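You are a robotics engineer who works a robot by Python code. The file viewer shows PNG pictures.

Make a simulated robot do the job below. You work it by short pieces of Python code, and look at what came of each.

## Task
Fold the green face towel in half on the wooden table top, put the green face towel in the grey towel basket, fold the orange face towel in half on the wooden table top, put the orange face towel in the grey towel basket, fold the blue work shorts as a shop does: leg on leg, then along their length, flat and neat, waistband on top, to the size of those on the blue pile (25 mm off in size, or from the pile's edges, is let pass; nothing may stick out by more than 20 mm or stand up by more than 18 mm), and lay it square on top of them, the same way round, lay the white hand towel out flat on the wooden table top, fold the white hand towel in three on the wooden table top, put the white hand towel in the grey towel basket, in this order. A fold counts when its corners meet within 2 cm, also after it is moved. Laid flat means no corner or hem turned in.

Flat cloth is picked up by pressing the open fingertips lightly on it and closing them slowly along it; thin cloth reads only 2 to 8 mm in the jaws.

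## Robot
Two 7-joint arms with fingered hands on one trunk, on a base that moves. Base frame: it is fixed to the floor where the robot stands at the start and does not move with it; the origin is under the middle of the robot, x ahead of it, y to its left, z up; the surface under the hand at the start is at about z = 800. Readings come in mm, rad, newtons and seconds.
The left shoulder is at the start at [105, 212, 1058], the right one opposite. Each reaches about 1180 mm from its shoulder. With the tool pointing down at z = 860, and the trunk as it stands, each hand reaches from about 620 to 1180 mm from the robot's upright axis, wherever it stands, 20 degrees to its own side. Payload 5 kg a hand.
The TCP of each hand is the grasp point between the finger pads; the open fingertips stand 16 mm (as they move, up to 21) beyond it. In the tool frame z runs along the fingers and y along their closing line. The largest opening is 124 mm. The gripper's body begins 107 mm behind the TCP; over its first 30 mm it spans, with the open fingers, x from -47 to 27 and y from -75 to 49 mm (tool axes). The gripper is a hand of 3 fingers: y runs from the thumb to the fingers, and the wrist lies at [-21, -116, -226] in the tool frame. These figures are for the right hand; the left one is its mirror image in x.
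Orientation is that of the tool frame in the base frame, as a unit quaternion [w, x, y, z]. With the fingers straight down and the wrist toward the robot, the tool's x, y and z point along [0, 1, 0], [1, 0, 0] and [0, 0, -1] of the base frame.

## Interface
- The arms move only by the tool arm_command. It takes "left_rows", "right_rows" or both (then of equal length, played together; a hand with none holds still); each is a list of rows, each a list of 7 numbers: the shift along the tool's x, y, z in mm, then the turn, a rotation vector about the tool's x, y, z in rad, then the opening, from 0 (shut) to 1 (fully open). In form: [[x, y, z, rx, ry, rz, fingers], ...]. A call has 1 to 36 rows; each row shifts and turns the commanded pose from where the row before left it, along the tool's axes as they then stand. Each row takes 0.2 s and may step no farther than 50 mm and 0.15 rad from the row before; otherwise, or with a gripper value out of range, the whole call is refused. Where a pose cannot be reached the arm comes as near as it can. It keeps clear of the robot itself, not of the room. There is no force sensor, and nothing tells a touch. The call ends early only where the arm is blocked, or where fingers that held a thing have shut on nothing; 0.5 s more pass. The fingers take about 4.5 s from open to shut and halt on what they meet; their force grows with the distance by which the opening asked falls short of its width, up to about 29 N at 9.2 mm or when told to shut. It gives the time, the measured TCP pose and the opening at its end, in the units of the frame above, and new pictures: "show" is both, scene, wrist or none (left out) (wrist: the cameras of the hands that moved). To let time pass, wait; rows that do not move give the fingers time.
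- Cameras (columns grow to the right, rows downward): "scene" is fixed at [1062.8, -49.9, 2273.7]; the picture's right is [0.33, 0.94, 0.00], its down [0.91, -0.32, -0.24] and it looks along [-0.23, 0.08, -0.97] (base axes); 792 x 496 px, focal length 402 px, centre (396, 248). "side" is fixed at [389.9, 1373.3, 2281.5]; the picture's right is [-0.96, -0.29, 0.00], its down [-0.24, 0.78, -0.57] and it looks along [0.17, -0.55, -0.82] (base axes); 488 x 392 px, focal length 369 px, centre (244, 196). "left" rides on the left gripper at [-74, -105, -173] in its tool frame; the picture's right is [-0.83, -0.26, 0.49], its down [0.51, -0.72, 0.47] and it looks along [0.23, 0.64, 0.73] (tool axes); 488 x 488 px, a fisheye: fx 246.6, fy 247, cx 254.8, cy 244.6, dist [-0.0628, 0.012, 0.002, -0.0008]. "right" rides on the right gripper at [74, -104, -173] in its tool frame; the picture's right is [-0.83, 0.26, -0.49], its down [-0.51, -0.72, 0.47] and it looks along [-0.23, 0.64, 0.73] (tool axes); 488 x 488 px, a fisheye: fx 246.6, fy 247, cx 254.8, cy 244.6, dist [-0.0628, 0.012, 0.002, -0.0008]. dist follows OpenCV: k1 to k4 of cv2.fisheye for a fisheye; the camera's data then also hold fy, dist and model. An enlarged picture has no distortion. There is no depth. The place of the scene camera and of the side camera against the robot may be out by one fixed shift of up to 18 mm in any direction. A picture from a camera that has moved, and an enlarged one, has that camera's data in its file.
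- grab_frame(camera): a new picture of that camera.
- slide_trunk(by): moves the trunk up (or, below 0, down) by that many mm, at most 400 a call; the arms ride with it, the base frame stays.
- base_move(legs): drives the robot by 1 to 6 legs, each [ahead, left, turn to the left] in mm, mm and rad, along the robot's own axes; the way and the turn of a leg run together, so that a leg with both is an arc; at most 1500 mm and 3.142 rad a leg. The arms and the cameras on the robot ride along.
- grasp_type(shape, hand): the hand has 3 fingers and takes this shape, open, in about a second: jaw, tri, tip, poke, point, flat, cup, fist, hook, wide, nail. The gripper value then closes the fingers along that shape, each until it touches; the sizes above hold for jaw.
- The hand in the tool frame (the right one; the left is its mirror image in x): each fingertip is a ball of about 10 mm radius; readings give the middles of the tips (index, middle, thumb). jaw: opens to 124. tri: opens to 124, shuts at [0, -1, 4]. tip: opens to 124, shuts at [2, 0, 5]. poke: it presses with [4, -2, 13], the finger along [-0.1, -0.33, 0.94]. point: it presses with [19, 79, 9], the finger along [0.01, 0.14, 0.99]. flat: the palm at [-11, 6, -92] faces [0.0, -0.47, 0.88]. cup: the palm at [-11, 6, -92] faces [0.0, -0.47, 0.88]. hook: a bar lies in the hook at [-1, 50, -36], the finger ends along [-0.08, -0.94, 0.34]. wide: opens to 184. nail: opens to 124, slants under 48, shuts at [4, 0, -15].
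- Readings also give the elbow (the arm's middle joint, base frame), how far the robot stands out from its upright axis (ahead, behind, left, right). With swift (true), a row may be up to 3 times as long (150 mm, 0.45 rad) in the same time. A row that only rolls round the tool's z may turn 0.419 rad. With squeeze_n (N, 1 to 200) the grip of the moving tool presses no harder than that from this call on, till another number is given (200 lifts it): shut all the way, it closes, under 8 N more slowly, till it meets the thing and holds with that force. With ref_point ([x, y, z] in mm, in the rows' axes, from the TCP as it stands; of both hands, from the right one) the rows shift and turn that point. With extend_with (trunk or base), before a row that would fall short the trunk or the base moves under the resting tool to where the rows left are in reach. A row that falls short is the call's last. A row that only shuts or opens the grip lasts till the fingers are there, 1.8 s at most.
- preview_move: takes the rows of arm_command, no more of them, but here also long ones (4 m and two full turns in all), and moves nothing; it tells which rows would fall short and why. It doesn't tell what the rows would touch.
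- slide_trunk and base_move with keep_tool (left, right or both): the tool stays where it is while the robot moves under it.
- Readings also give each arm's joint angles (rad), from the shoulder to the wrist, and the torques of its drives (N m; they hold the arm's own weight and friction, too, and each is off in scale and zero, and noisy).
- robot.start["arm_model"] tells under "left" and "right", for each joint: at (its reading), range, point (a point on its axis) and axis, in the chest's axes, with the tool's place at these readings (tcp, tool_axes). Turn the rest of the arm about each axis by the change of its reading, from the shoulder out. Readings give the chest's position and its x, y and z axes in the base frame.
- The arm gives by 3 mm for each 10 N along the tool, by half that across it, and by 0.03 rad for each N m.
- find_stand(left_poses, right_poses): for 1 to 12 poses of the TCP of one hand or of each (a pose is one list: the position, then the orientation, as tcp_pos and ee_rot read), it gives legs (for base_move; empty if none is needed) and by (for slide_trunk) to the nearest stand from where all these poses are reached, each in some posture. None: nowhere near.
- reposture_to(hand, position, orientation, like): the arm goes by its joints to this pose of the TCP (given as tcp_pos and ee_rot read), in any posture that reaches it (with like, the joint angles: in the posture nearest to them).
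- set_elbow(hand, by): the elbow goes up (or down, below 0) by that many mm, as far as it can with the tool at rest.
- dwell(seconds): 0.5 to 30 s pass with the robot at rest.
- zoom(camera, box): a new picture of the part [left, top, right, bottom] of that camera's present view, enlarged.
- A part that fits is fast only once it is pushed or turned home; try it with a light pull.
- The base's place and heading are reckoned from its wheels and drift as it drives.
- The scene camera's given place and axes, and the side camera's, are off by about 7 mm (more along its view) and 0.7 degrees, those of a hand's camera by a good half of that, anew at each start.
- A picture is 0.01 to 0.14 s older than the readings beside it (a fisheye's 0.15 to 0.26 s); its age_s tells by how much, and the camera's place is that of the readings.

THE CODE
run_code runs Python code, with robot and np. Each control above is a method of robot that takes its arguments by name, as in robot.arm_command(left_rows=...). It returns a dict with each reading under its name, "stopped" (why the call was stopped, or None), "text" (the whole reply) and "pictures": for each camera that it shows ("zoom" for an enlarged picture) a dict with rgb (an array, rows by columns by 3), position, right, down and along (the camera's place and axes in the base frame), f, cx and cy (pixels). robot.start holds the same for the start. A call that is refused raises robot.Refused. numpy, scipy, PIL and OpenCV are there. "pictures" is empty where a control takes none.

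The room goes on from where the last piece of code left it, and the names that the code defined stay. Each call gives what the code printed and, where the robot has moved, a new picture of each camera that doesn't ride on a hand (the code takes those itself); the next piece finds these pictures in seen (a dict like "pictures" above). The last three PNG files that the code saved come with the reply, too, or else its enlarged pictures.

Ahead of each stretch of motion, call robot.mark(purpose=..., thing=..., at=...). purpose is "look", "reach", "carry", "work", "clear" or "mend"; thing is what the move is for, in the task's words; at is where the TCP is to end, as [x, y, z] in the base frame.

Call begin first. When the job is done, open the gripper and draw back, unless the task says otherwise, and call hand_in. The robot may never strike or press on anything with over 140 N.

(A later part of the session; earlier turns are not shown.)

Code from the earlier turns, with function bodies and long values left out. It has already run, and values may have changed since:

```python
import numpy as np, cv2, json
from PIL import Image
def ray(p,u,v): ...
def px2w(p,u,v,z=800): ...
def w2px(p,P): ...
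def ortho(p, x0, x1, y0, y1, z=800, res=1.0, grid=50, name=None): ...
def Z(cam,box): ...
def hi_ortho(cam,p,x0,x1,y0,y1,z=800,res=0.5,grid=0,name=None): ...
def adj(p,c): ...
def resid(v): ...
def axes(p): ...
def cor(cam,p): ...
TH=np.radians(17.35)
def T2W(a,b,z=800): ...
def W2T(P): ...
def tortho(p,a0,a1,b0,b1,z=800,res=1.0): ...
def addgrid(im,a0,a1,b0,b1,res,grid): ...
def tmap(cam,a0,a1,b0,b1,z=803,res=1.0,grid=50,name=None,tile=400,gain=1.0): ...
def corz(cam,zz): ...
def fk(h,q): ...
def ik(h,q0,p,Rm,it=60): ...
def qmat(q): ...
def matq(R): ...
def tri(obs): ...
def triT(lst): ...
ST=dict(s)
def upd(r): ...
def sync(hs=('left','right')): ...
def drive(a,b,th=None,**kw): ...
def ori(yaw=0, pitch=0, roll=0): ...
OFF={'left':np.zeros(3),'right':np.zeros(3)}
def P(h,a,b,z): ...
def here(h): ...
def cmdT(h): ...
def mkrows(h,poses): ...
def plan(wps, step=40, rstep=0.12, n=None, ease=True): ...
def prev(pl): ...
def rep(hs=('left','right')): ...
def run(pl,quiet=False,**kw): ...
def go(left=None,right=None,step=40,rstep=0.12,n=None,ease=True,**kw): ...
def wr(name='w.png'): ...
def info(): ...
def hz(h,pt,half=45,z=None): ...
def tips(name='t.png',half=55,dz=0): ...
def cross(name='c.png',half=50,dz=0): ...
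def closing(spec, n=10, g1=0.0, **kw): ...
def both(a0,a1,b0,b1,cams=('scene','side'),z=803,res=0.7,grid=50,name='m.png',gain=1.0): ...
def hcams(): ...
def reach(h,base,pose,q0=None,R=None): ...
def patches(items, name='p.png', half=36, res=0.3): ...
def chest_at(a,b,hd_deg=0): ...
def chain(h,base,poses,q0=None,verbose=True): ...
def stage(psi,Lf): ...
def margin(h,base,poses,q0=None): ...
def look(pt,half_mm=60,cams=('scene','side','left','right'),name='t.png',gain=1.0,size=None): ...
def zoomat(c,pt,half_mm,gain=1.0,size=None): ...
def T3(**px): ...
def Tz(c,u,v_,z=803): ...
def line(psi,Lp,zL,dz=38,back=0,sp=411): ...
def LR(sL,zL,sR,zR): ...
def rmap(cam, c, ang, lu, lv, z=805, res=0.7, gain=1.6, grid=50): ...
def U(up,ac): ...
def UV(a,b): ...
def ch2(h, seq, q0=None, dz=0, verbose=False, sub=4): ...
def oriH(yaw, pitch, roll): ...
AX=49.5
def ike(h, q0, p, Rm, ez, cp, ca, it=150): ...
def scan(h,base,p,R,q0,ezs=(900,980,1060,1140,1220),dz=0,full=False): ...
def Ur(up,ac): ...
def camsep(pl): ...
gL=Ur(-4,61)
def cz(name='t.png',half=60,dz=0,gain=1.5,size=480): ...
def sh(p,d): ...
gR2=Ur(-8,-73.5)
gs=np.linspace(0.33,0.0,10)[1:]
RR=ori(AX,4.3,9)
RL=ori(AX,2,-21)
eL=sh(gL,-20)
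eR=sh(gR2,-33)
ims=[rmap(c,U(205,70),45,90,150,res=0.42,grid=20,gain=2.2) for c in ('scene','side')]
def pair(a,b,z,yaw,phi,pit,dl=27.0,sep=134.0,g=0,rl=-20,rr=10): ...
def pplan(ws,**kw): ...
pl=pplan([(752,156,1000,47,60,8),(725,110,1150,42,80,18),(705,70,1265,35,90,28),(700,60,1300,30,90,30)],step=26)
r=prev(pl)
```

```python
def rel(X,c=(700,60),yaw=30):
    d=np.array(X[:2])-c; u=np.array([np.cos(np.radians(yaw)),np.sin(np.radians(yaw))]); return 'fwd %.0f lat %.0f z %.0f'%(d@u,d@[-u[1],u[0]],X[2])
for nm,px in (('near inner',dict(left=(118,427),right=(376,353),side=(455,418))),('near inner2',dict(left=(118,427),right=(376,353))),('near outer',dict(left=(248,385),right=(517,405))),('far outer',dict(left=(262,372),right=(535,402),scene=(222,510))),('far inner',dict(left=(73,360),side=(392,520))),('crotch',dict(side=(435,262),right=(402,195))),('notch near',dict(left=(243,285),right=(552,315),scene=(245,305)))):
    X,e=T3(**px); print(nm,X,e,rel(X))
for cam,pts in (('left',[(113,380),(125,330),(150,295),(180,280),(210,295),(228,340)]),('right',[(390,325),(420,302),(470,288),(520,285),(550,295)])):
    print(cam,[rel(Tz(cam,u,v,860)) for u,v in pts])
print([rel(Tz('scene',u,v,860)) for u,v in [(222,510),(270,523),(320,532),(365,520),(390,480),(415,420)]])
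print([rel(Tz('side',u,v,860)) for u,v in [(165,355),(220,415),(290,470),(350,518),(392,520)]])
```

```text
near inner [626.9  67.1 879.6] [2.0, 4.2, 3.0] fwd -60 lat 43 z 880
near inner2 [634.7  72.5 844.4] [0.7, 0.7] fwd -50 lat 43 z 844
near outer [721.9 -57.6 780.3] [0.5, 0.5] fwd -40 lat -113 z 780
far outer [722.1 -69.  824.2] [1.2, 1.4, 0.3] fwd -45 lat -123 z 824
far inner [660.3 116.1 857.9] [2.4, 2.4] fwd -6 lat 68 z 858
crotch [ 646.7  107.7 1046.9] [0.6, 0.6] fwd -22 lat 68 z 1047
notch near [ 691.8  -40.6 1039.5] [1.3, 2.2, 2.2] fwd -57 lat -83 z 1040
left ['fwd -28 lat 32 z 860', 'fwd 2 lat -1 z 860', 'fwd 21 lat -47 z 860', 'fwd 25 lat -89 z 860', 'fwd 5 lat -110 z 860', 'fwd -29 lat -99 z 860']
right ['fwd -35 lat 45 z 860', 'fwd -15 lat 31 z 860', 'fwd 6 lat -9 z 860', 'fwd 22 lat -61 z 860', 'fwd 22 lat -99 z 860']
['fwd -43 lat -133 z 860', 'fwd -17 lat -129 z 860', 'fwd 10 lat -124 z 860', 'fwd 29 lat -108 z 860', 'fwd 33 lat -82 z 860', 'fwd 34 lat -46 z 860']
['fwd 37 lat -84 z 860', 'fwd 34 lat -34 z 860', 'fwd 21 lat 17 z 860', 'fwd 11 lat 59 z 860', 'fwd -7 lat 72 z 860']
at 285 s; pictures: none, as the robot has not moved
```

```python
robot.mark(purpose='work',thing='blue work shorts (fold along their length)',at=T2W(850,-170,1275).tolist())
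r=drive(0,-130,TH); info()
print(here('left'),here('right'))
pl=pplan([dict(a=850,b=-100,z=1305,yaw=0,phi=90,pit=30,dl=52,sep=128)],step=20)
print(camsep(pl)); r=prev(pl)
if 'every row is in reach' in r['text']:
    run(pl); info(); print(W2T(ST['left_elbow']),W2T(ST['right_elbow']))
```

```text
base [  -1.61 -126.89] -0.619632382179965 None
left dz 0.0 at [ 694.75 -106.57 1313.4 ] w 4.3 tips [[-8.4, 9.4, 4.9], [14.9, 11.6, 4.3], [0.0, -10.1, 4.0]] tau [29.49, 4.12, 14.12, -13.95, -1.94, 0.98]
right dz 0.0 at [ 721.35 -237.47 1285.7 ] w 14.1 tips [[9.0, 14.6, 4.2], [-14.9, 13.8, 3.5], [1.1, -10.3, 0.3]] tau [30.49, -7.19, 14.65, -8.75, -1.5, 1.12]
[ 694.75 -106.57 1313.4 ] [ 721.35 -237.47 1285.7 ]
[87, 87, 88, 88, 89, 89, 90, 91, 92, 93, 93]
11 rows: every row is in reach
left fingertips at the last pose, as now bent (base frame): [[828.0, 198.0, 1335.0], [826.0, 221.0, 1330.0], [808.0, 201.0, 1323.0]]
right fingertips at the last pose, as now bent (base frame): [[865.0, 93.0, 1290.0], [873.0, 70.0, 1286.0], [845.0, 78.0, 1278.0]]
t 289.9
left at [ 850.21  -37.17 1330.3 ] cmd [ 850.  -36. 1331.] w 1.3 q [-0.44  2.38  1.79  1.71  1.19 -1.14  1.12]
right at [ 849.89 -164.06 1278.7 ] cmd [ 850. -164. 1279.] w 12.0 q [ 2.64  0.65 -1.33  1.76  1.02 -1.32  1.16]
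left dz -0.7 at [ 850.21  -37.17 1330.3 ] w 1.3 tips [[-9.1, 9.8, 4.8], [16.5, 11.2, 4.6], [-0.3, -9.6, 2.9]] tau [36.93, 3.94, 17.05, -10.23, -1.7, 2.22]
right dz -0.3 at [ 849.89 -164.06 1278.7 ] w 12.0 tips [[8.5, 14.1, 4.1], [-14.9, 13.8, 3.5], [0.9, -11.4, 1.8]] tau [37.6, -2.21, 16.94, -6.05, -1.83, 0.51]
[ 436.49  381.39 1236.9 ] [ 466.5  -606.72 1230.1 ]
at 290 s; pictures: scene, side
```

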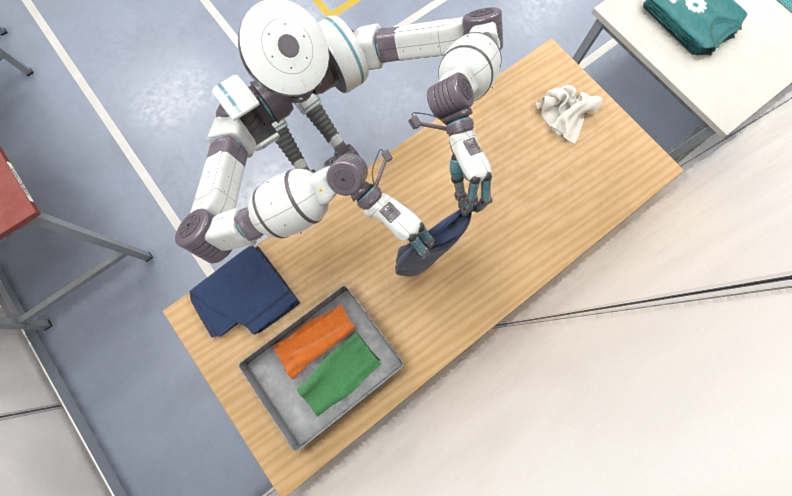

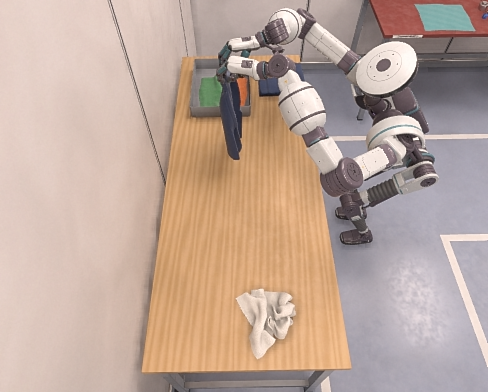

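```python
upd(robot.dwell(seconds=0.5)); info()
wr(); look((850,-130,900),170,gain=2.0,size=640)
cz(half=55,gain=2.2,size=400,dz=10,name='g.png')
```

```text
left dz -0.4 at [ 849.83  -37.05 1330.6 ] w 0.7 tips [[-7.5, 9.7, 5.1], [15.0, 9.4, 4.3], [0.4, -10.8, 3.4]] tau [36.66, 5.02, 17.29, -11.34, -1.63, 2.13]
right dz -0.3 at [ 849.79 -163.72 1278.7 ] w 9.8 tips [[9.4, 14.2, 5.4], [-16.2, 12.4, 4.5], [0.9, -11.4, 1.8]] tau [38.45, -1.84, 15.67, -8.18, -1.85, 0.54]
at 293 s; pictures: scene, side, w.png, t.png, g.png
```

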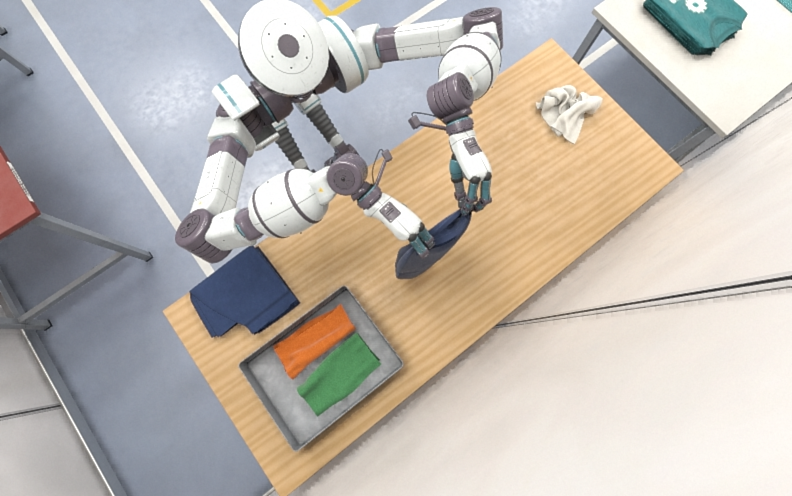

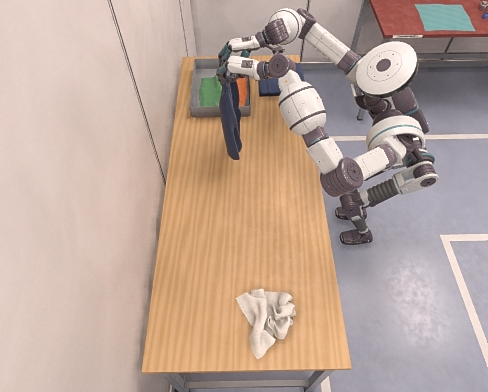

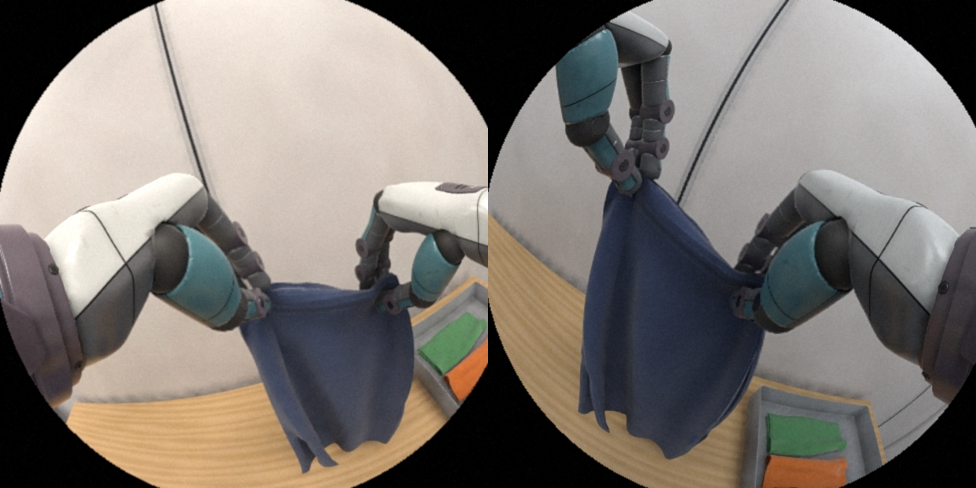

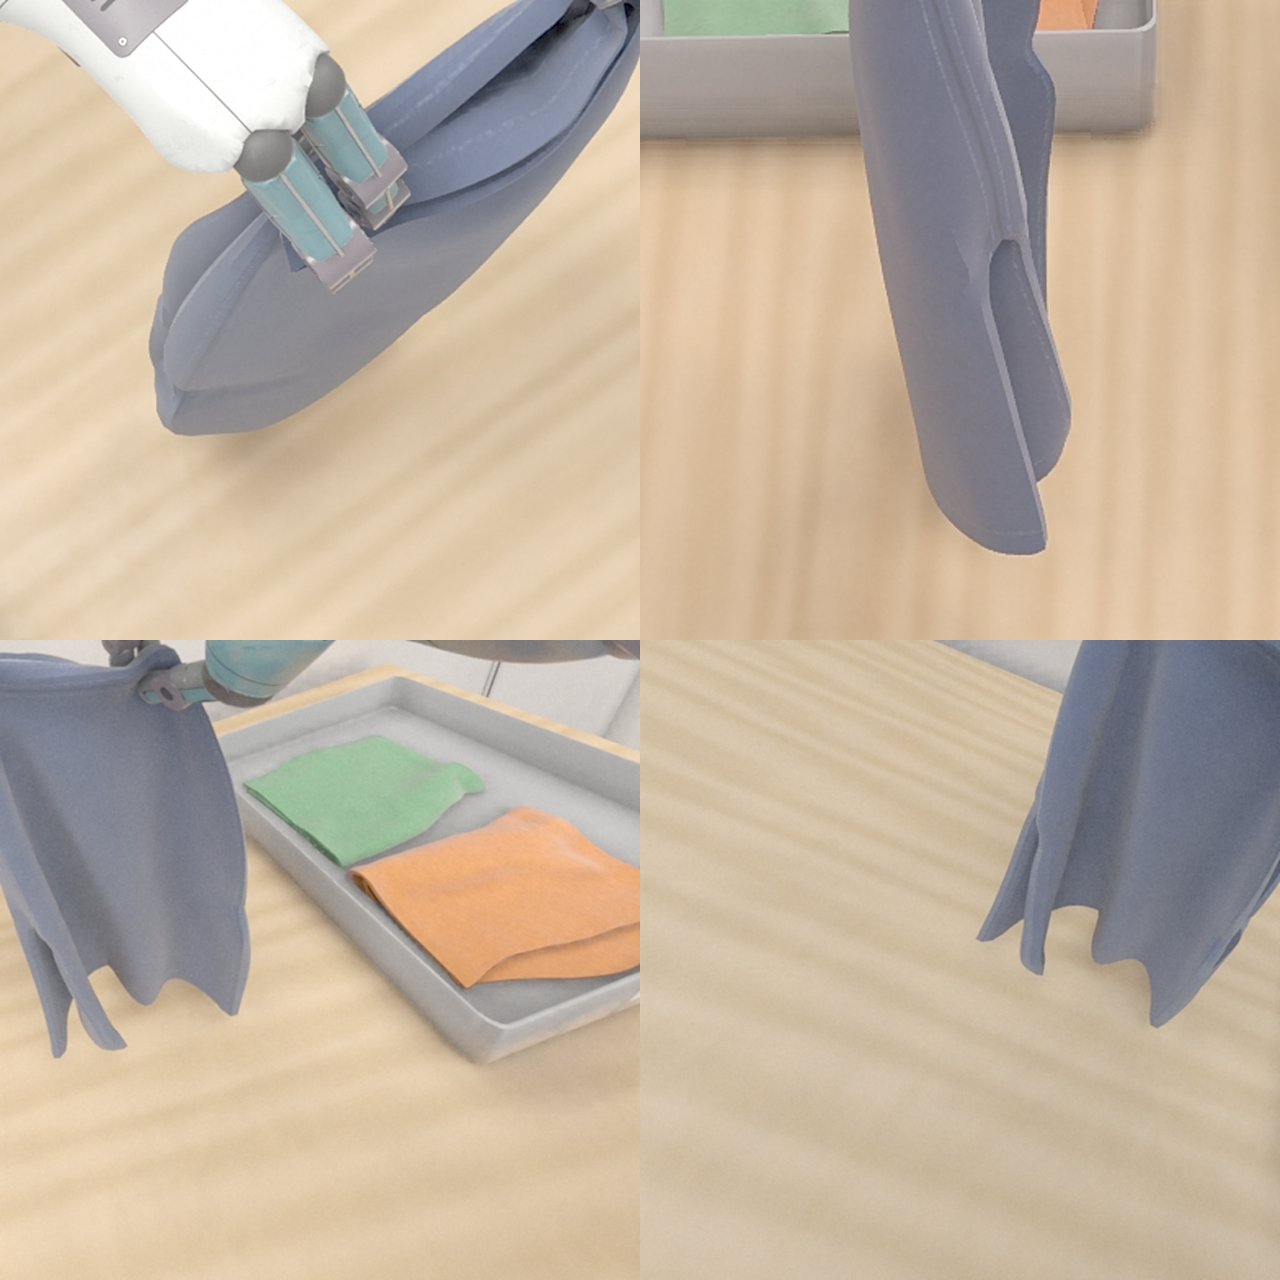

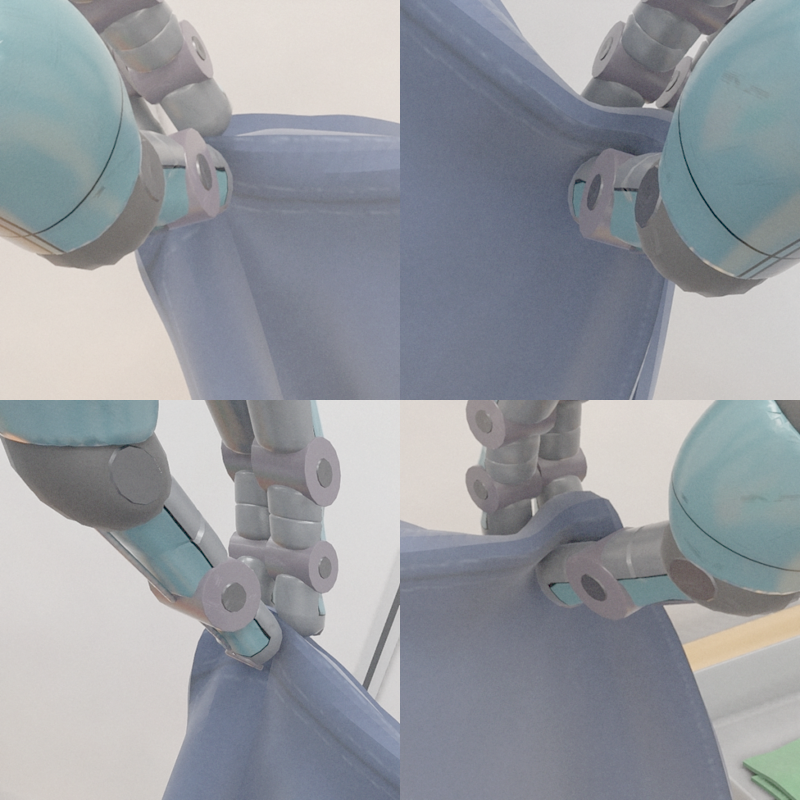

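```python
look(tuple(here('left')),32,gain=2.2,size=600)
```

```text
at 294 s; pictures: t.png
```

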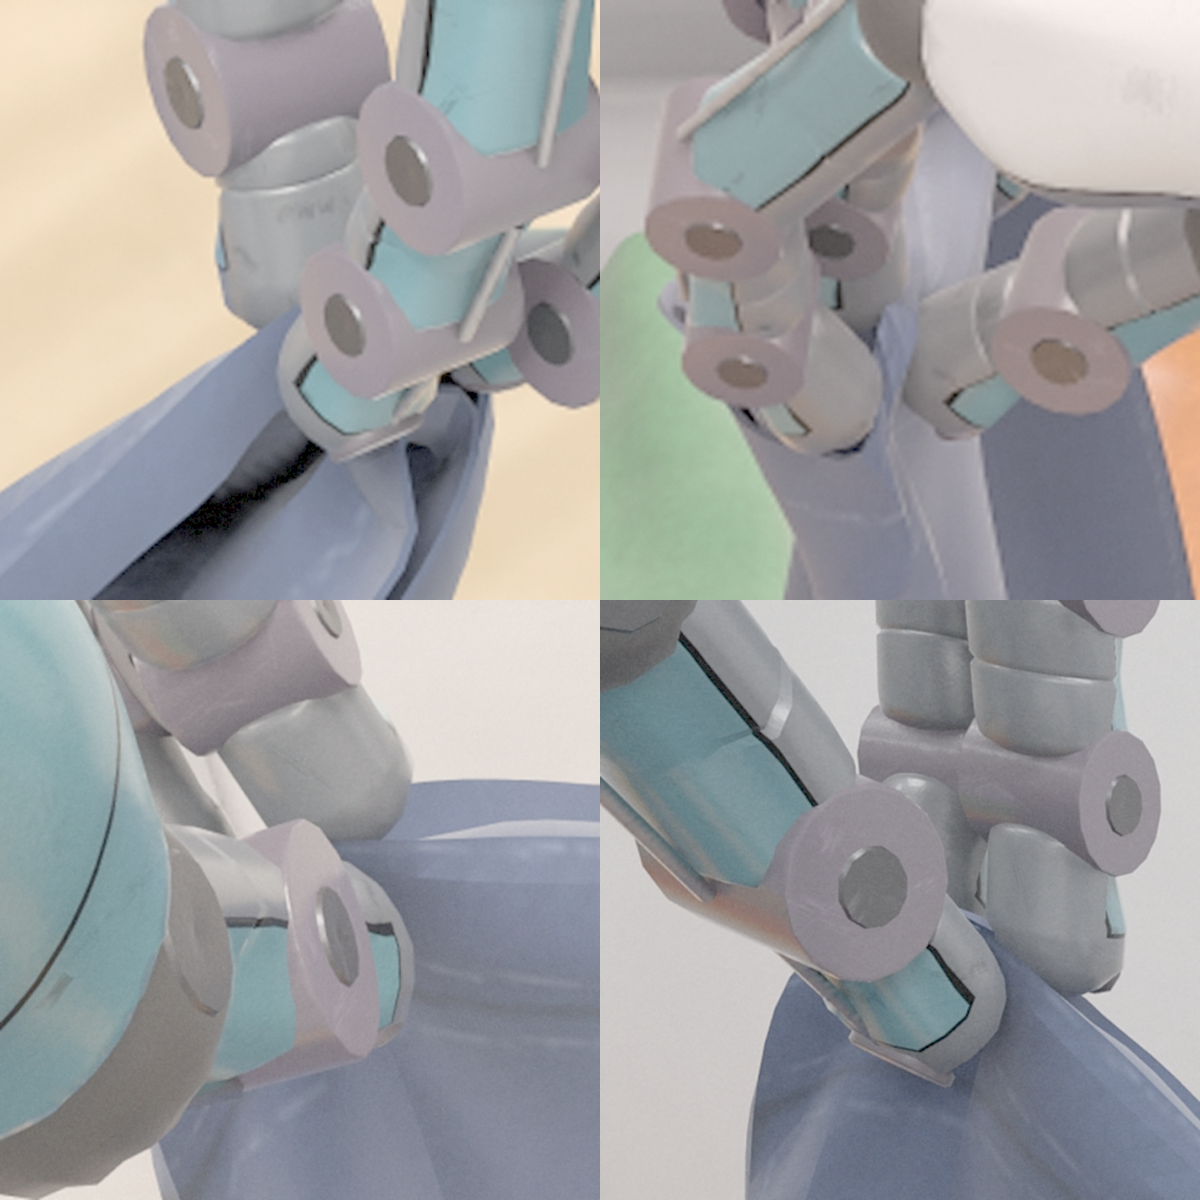

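```python
p=np.array(here('right'))-[0,0,8]
look(tuple(p),45,gain=2.2,size=600)
```

```text
at 294 s; pictures: t.png
```

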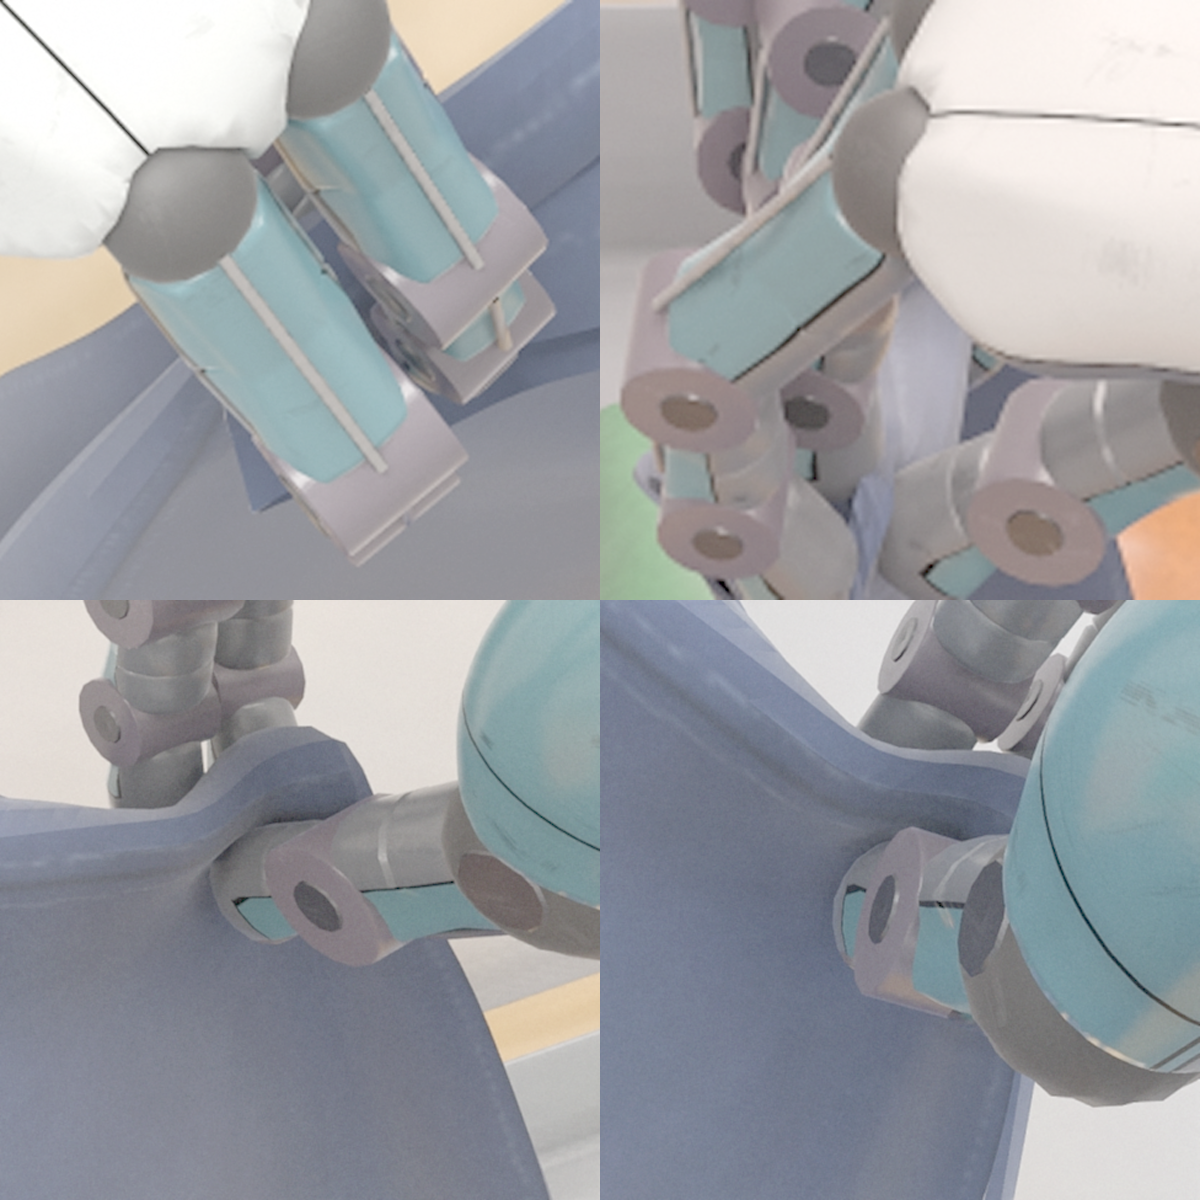

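```python
def W(a,b,z,pit,dl=40,sep=132,yaw=0,phi=90): return dict(a=a,b=b,z=z,yaw=yaw,phi=phi,pit=pit,dl=dl,sep=sep)
pl=pplan([W(720,-20,1295,28,44,131),W(660,10,1275,25),W(690,0,1240,25),W(790,-25,1185,22,phi=85),W(895,-35,1140,20,phi=80)],step=30)
print(camsep(pl)); r=prev(pl)
if 'every row is in reach' in r['text']:
    run(pl); info(); print(W2T(ST['left_elbow']),W2T(ST['right_elbow']))
    wr(); both(560,960,-280,120,cams=('scene','side','left'),z=803,res=0.8,gain=1.8)
```

```text
[93, 94, 93, 93, 93, 92, 92, 91, 91, 91, 91, 91, 91, 91, 91, 91, 91, 91, 91, 91, 91]
21 rows: every row is in reach
left fingertips at the last pose, as now bent (base frame): [[854.0, 277.0, 1161.0], [850.0, 299.0, 1155.0], [834.0, 279.0, 1154.0]]
right fingertips at the last pose, as now bent (base frame): [[886.0, 165.0, 1127.0], [893.0, 142.0, 1124.0], [865.0, 150.0, 1120.0]]
t 298.8
left at [ 898.73   29.91 1159.5 ] cmd [ 898.47   31.   1159.7 ] w 0.0 q [-0.62  2.27  1.72  1.72  1.23 -1.03  1.04]
right at [ 891.06 -101.38 1120.3 ] cmd [ 891.53 -101.   1120.3 ] w 9.7 q [ 2.44  0.54 -1.36  1.71  0.94 -1.32  1.23]
left dz -0.2 at [ 898.73   29.91 1159.5 ] w 0.0 tips [[-9.4, 10.4, 4.4], [15.9, 9.9, 3.8], [-0.1, -10.9, 4.0]] tau [37.91, 4.1, 18.84, -6.65, -1.13, 2.28]
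right dz -0.0 at [ 891.06 -101.38 1120.3 ] w 9.7 tips [[9.4, 14.2, 5.4], [-16.2, 12.4, 4.5], [-0.3, -11.3, 1.5]] tau [42.06, -0.74, 17.5, -4.02, -1.58, 0.85]
[ 428.6   422.51 1161.  ] [ 519.52 -560.42 1159.2 ]
at 299 s; pictures: scene, side, w.png, m.png
```

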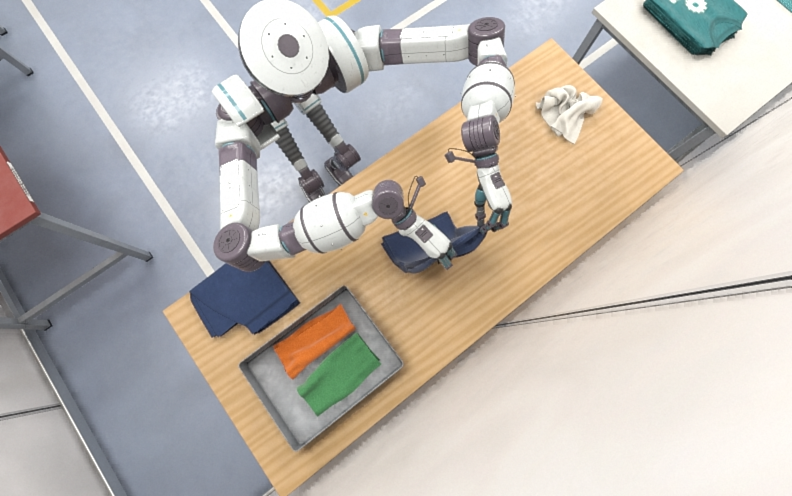

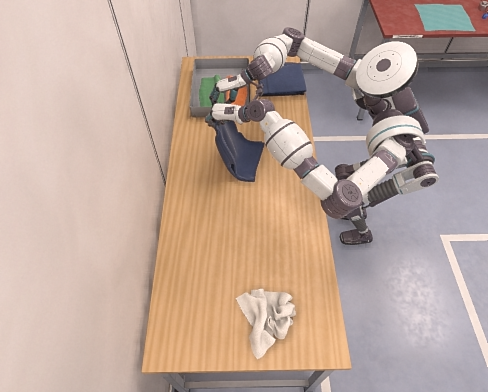

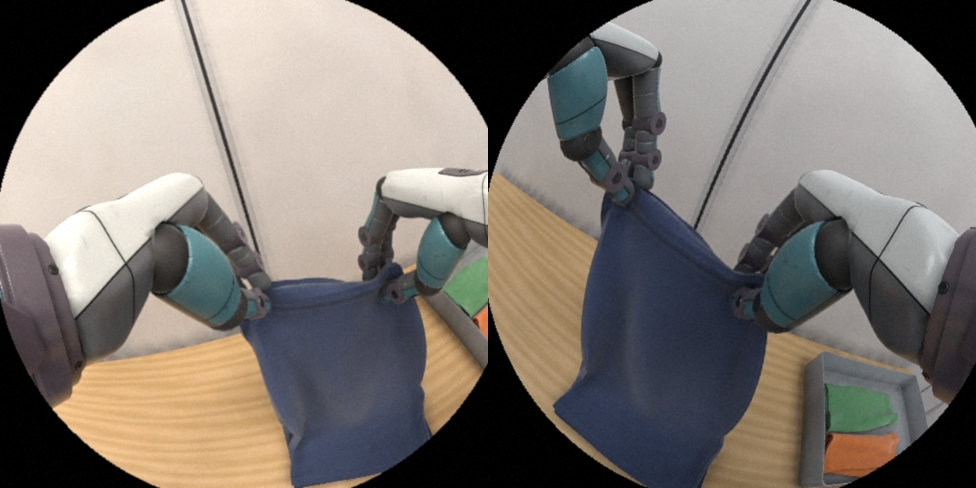

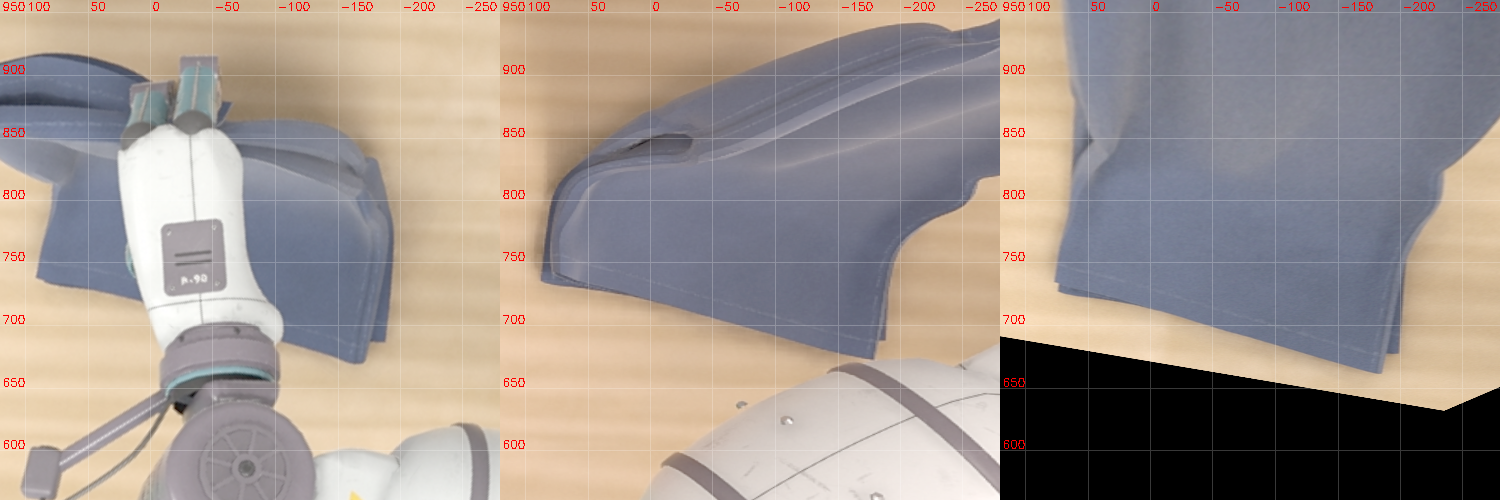

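```python
print(ST['clock'])
pl=pplan([W(790,-28,1160,20,30,133),W(660,-20,1165,18,24,134)],step=32)
print(camsep(pl)); r=prev(pl)
if 'every row is in reach' in r['text']:
    robot.mark(purpose='work',thing='blue work shorts (fold along their length)',at=T2W(435,-87,1153).tolist())
    run(pl,quiet=True)
    r=drive(-228,-127,TH); info(); print(W2T(ST['left_elbow']),W2T(ST['right_elbow']))
    wr(); both(360,760,-280,120,cams=('scene','side'),z=803,res=0.6,gain=1.8)
```

```text
298.8
[90, 90, 89, 88, 88, 88, 87, 87, 87, 87]
10 rows: every row is in reach
left fingertips at the last pose, as now bent (base frame): [[622.0, 221.0, 1179.0], [619.0, 244.0, 1171.0], [601.0, 223.0, 1171.0]]
right fingertips at the last pose, as now bent (base frame): [[661.0, 109.0, 1160.0], [668.0, 85.0, 1156.0], [640.0, 93.0, 1153.0]]
base [-222.82 -132.06] 0.5262832080816825 None
left dz 0.0 at [ 430.37   58.27 1176.6 ] w 0.0 tips [[-7.7, 9.1, 6.2], [14.0, 10.1, 6.0], [0.8, -11.9, 5.1]] tau [23.28, 8.73, 14.78, -11.47, -1.24, 1.89]
right dz 0.0 at [ 432.29  -76.55 1152.1 ] w 9.5 tips [[9.4, 14.2, 5.4], [-16.2, 12.4, 4.5], [-0.3, -11.3, 1.5]] tau [34.21, -2.38, 14.29, -8.45, -1.88, 0.47]
[  69.76  508.33 1161.  ] [ 268.69 -581.59 1210.9 ]
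at 305 s; pictures: scene, side, w.png, m.png
```

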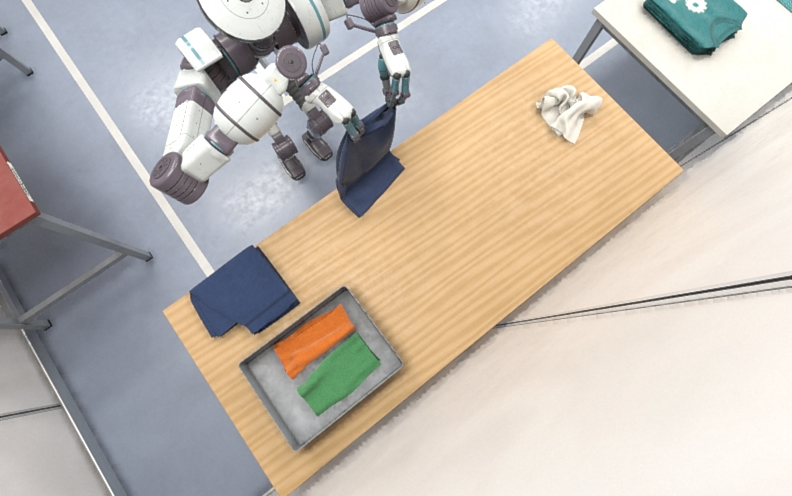

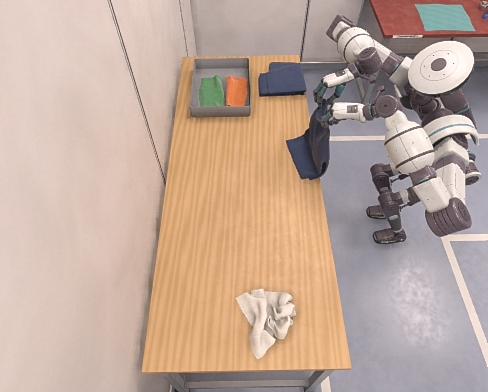

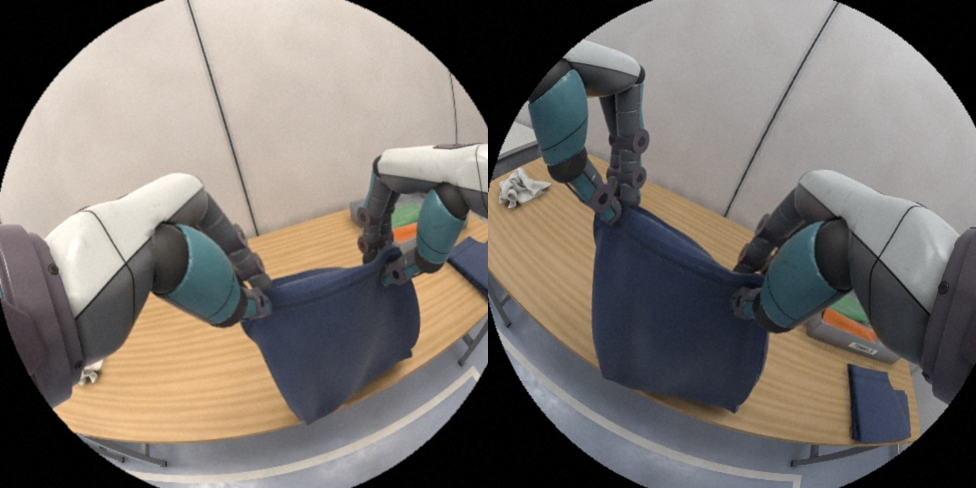

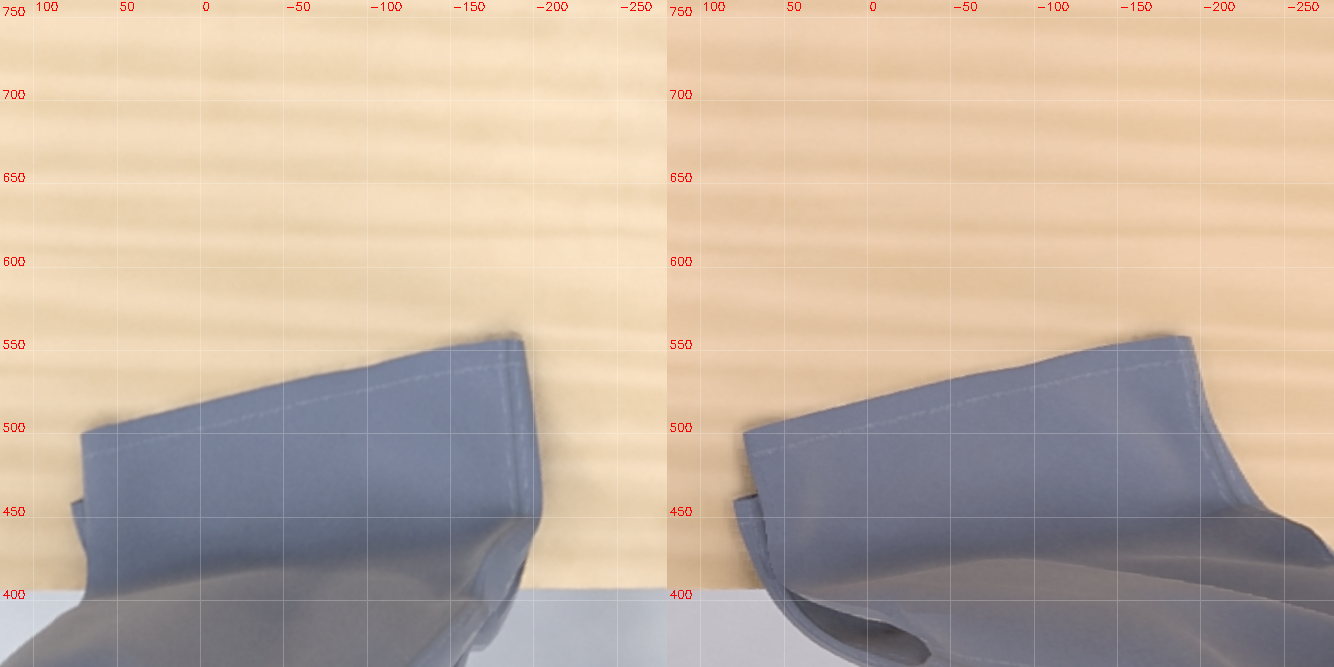

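```python
look((450,-50,950),260,cams=('scene','side'),size=760,gain=2.0,name='a.png')
look((450,50,830),90,cams=('scene','side','left','right'),size=560,gain=2.2,name='b.png')
patches([('left',405,-569,822),('right',405,-569,822),('right',674,-552,822),('left',405,300,800),('right',408,-350,800),('scene',405,300,800),('scene',408,-350,800)],name='p.png')
```

```text
at 305 s; pictures: a.png, b.png, p.png
```

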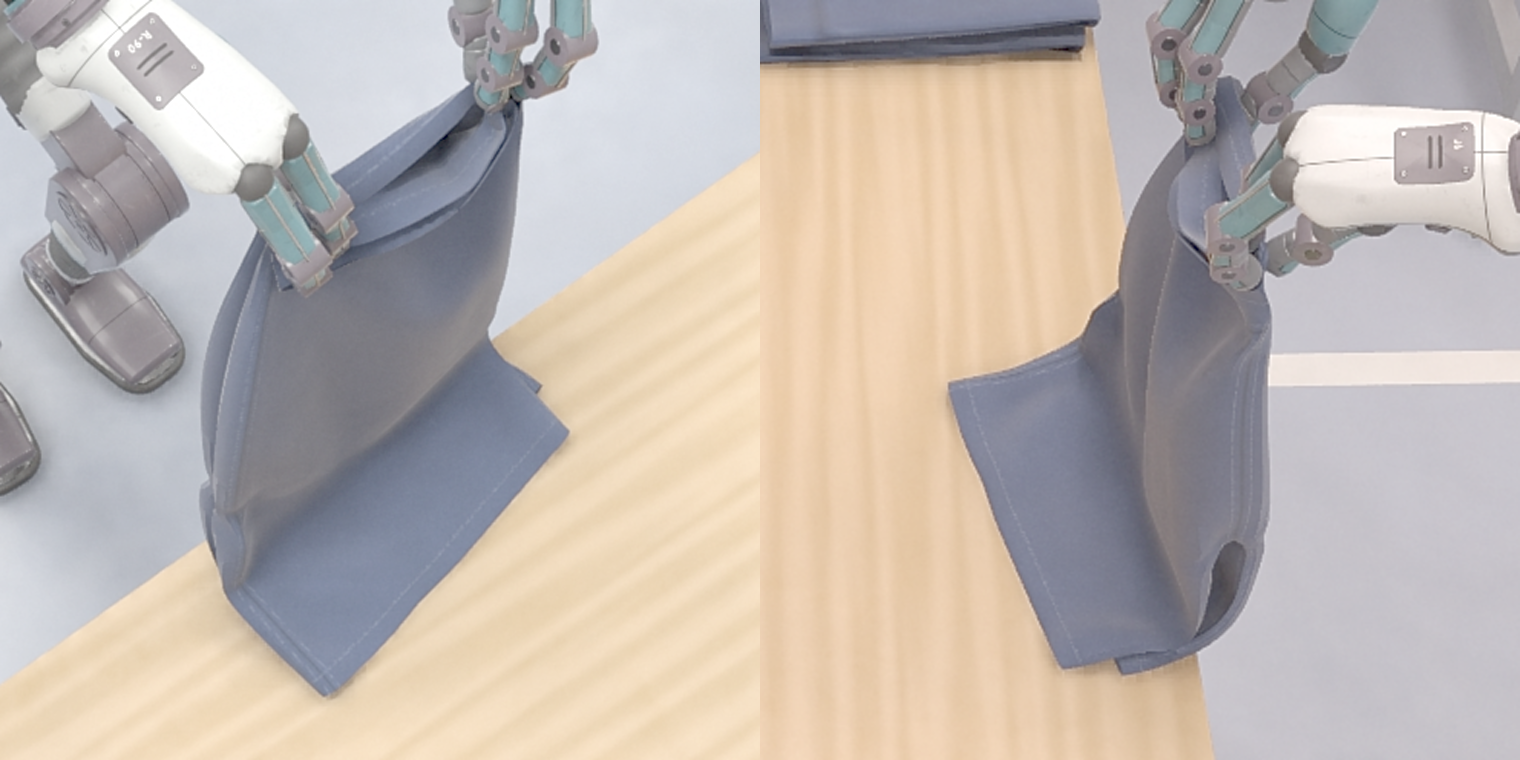

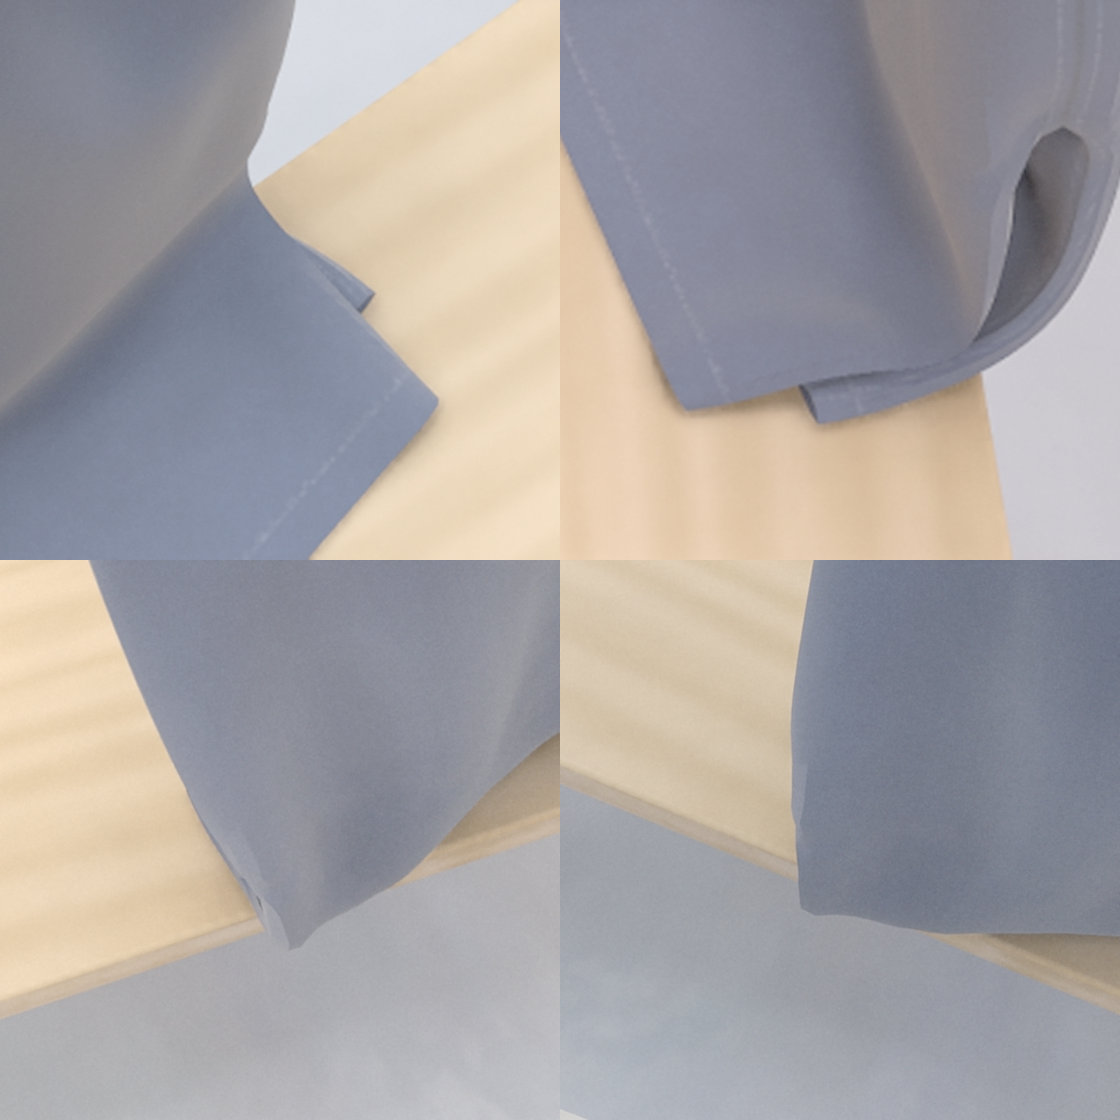

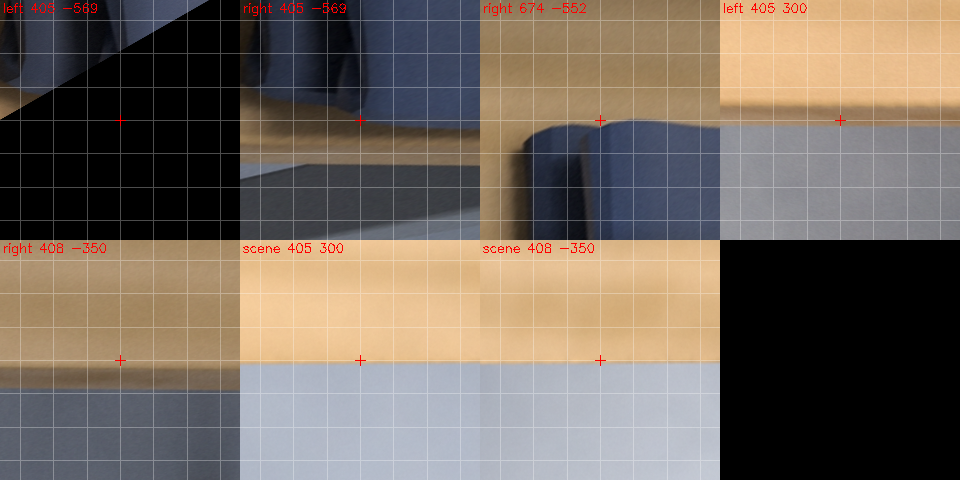

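```python
OFF['left']=OFF['left']+np.array([-3,0,0]); OFF['right']=OFF['right']+np.array([1,0,0])
print(here('left'),here('right'))
pl=pplan([W(425,-10,1225,22,22,134.5),W(445,-10,1275,25,22,134.5),W(580,-10,1285,28,22,134.5),W(715,-10,1285,30,22,134.5)],step=28)
print(camsep(pl)); r=prev(pl)
if 'every row is in reach' in r['text']:
    robot.mark(purpose='mend',thing='blue work shorts (legs lay too near the table edge)',at=T2W(715,-77,1274).tolist())
    run(pl); info()
```

```text
[ 427.37   58.27 1176.6 ] [ 433.29  -76.55 1152.1 ]
[89, 88, 87, 87, 87, 87, 87, 87, 87, 87, 87, 87, 87, 87, 87, 87, 87]
17 rows: every row is in reach
left fingertips at the last pose, as now bent (base frame): [[673.0, 248.0, 1299.0], [671.0, 270.0, 1293.0], [654.0, 251.0, 1287.0]]
right fingertips at the last pose, as now bent (base frame): [[709.0, 135.0, 1284.0], [717.0, 111.0, 1281.0], [690.0, 119.0, 1273.0]]
t 308.7
left at [ 714.46   57.   1296.6 ] cmd [ 715.     57.25 1296.  ] w 0.0 q [-0.53  2.37  1.78  1.49  1.26 -0.97  0.86]
right at [ 714.22  -77.05 1274.5 ] cmd [ 715.    -77.25 1274.  ] w 9.5 q [ 2.58  0.43 -1.32  1.47  0.92 -1.27  1.11]
left dz 0.6 at [ 714.46   57.   1296.6 ] w 0.0 tips [[-8.4, 9.0, 6.5], [16.0, 10.1, 5.1], [1.3, -11.1, 5.2]] tau [40.1, 5.43, 17.37, -5.68, -0.78, 2.85]
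right dz 0.5 at [ 714.22  -77.05 1274.5 ] w 9.5 tips [[9.4, 14.2, 5.4], [-16.2, 12.4, 4.5], [-0.3, -11.3, 1.5]] tau [44.02, -0.69, 16.49, -3.56, -2.08, 1.46]
at 309 s; pictures: scene, side
```

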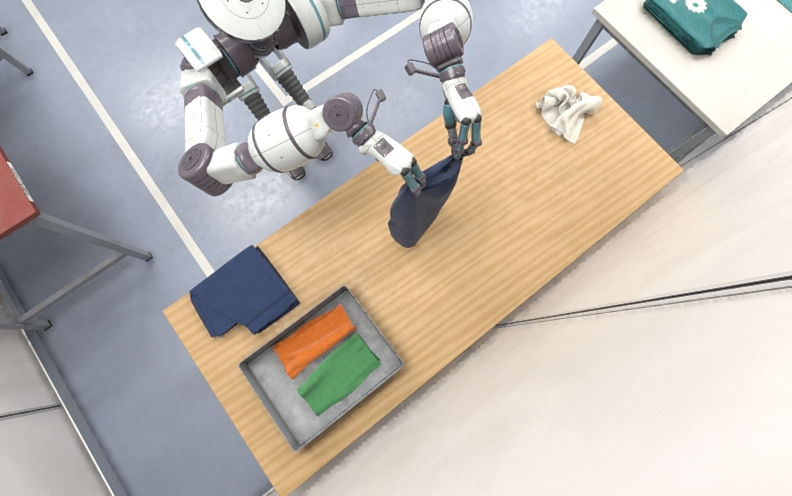

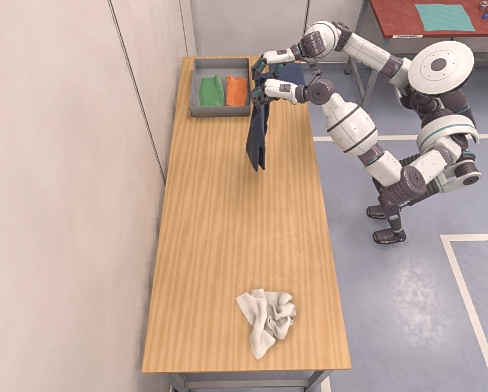

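```python
wr(); look((715,-50,900),170,gain=2.0,size=600)
cz(half=45,gain=2.2,size=400,dz=5,name='g.png')
```

```text
at 311 s; pictures: w.png, t.png, g.png
```

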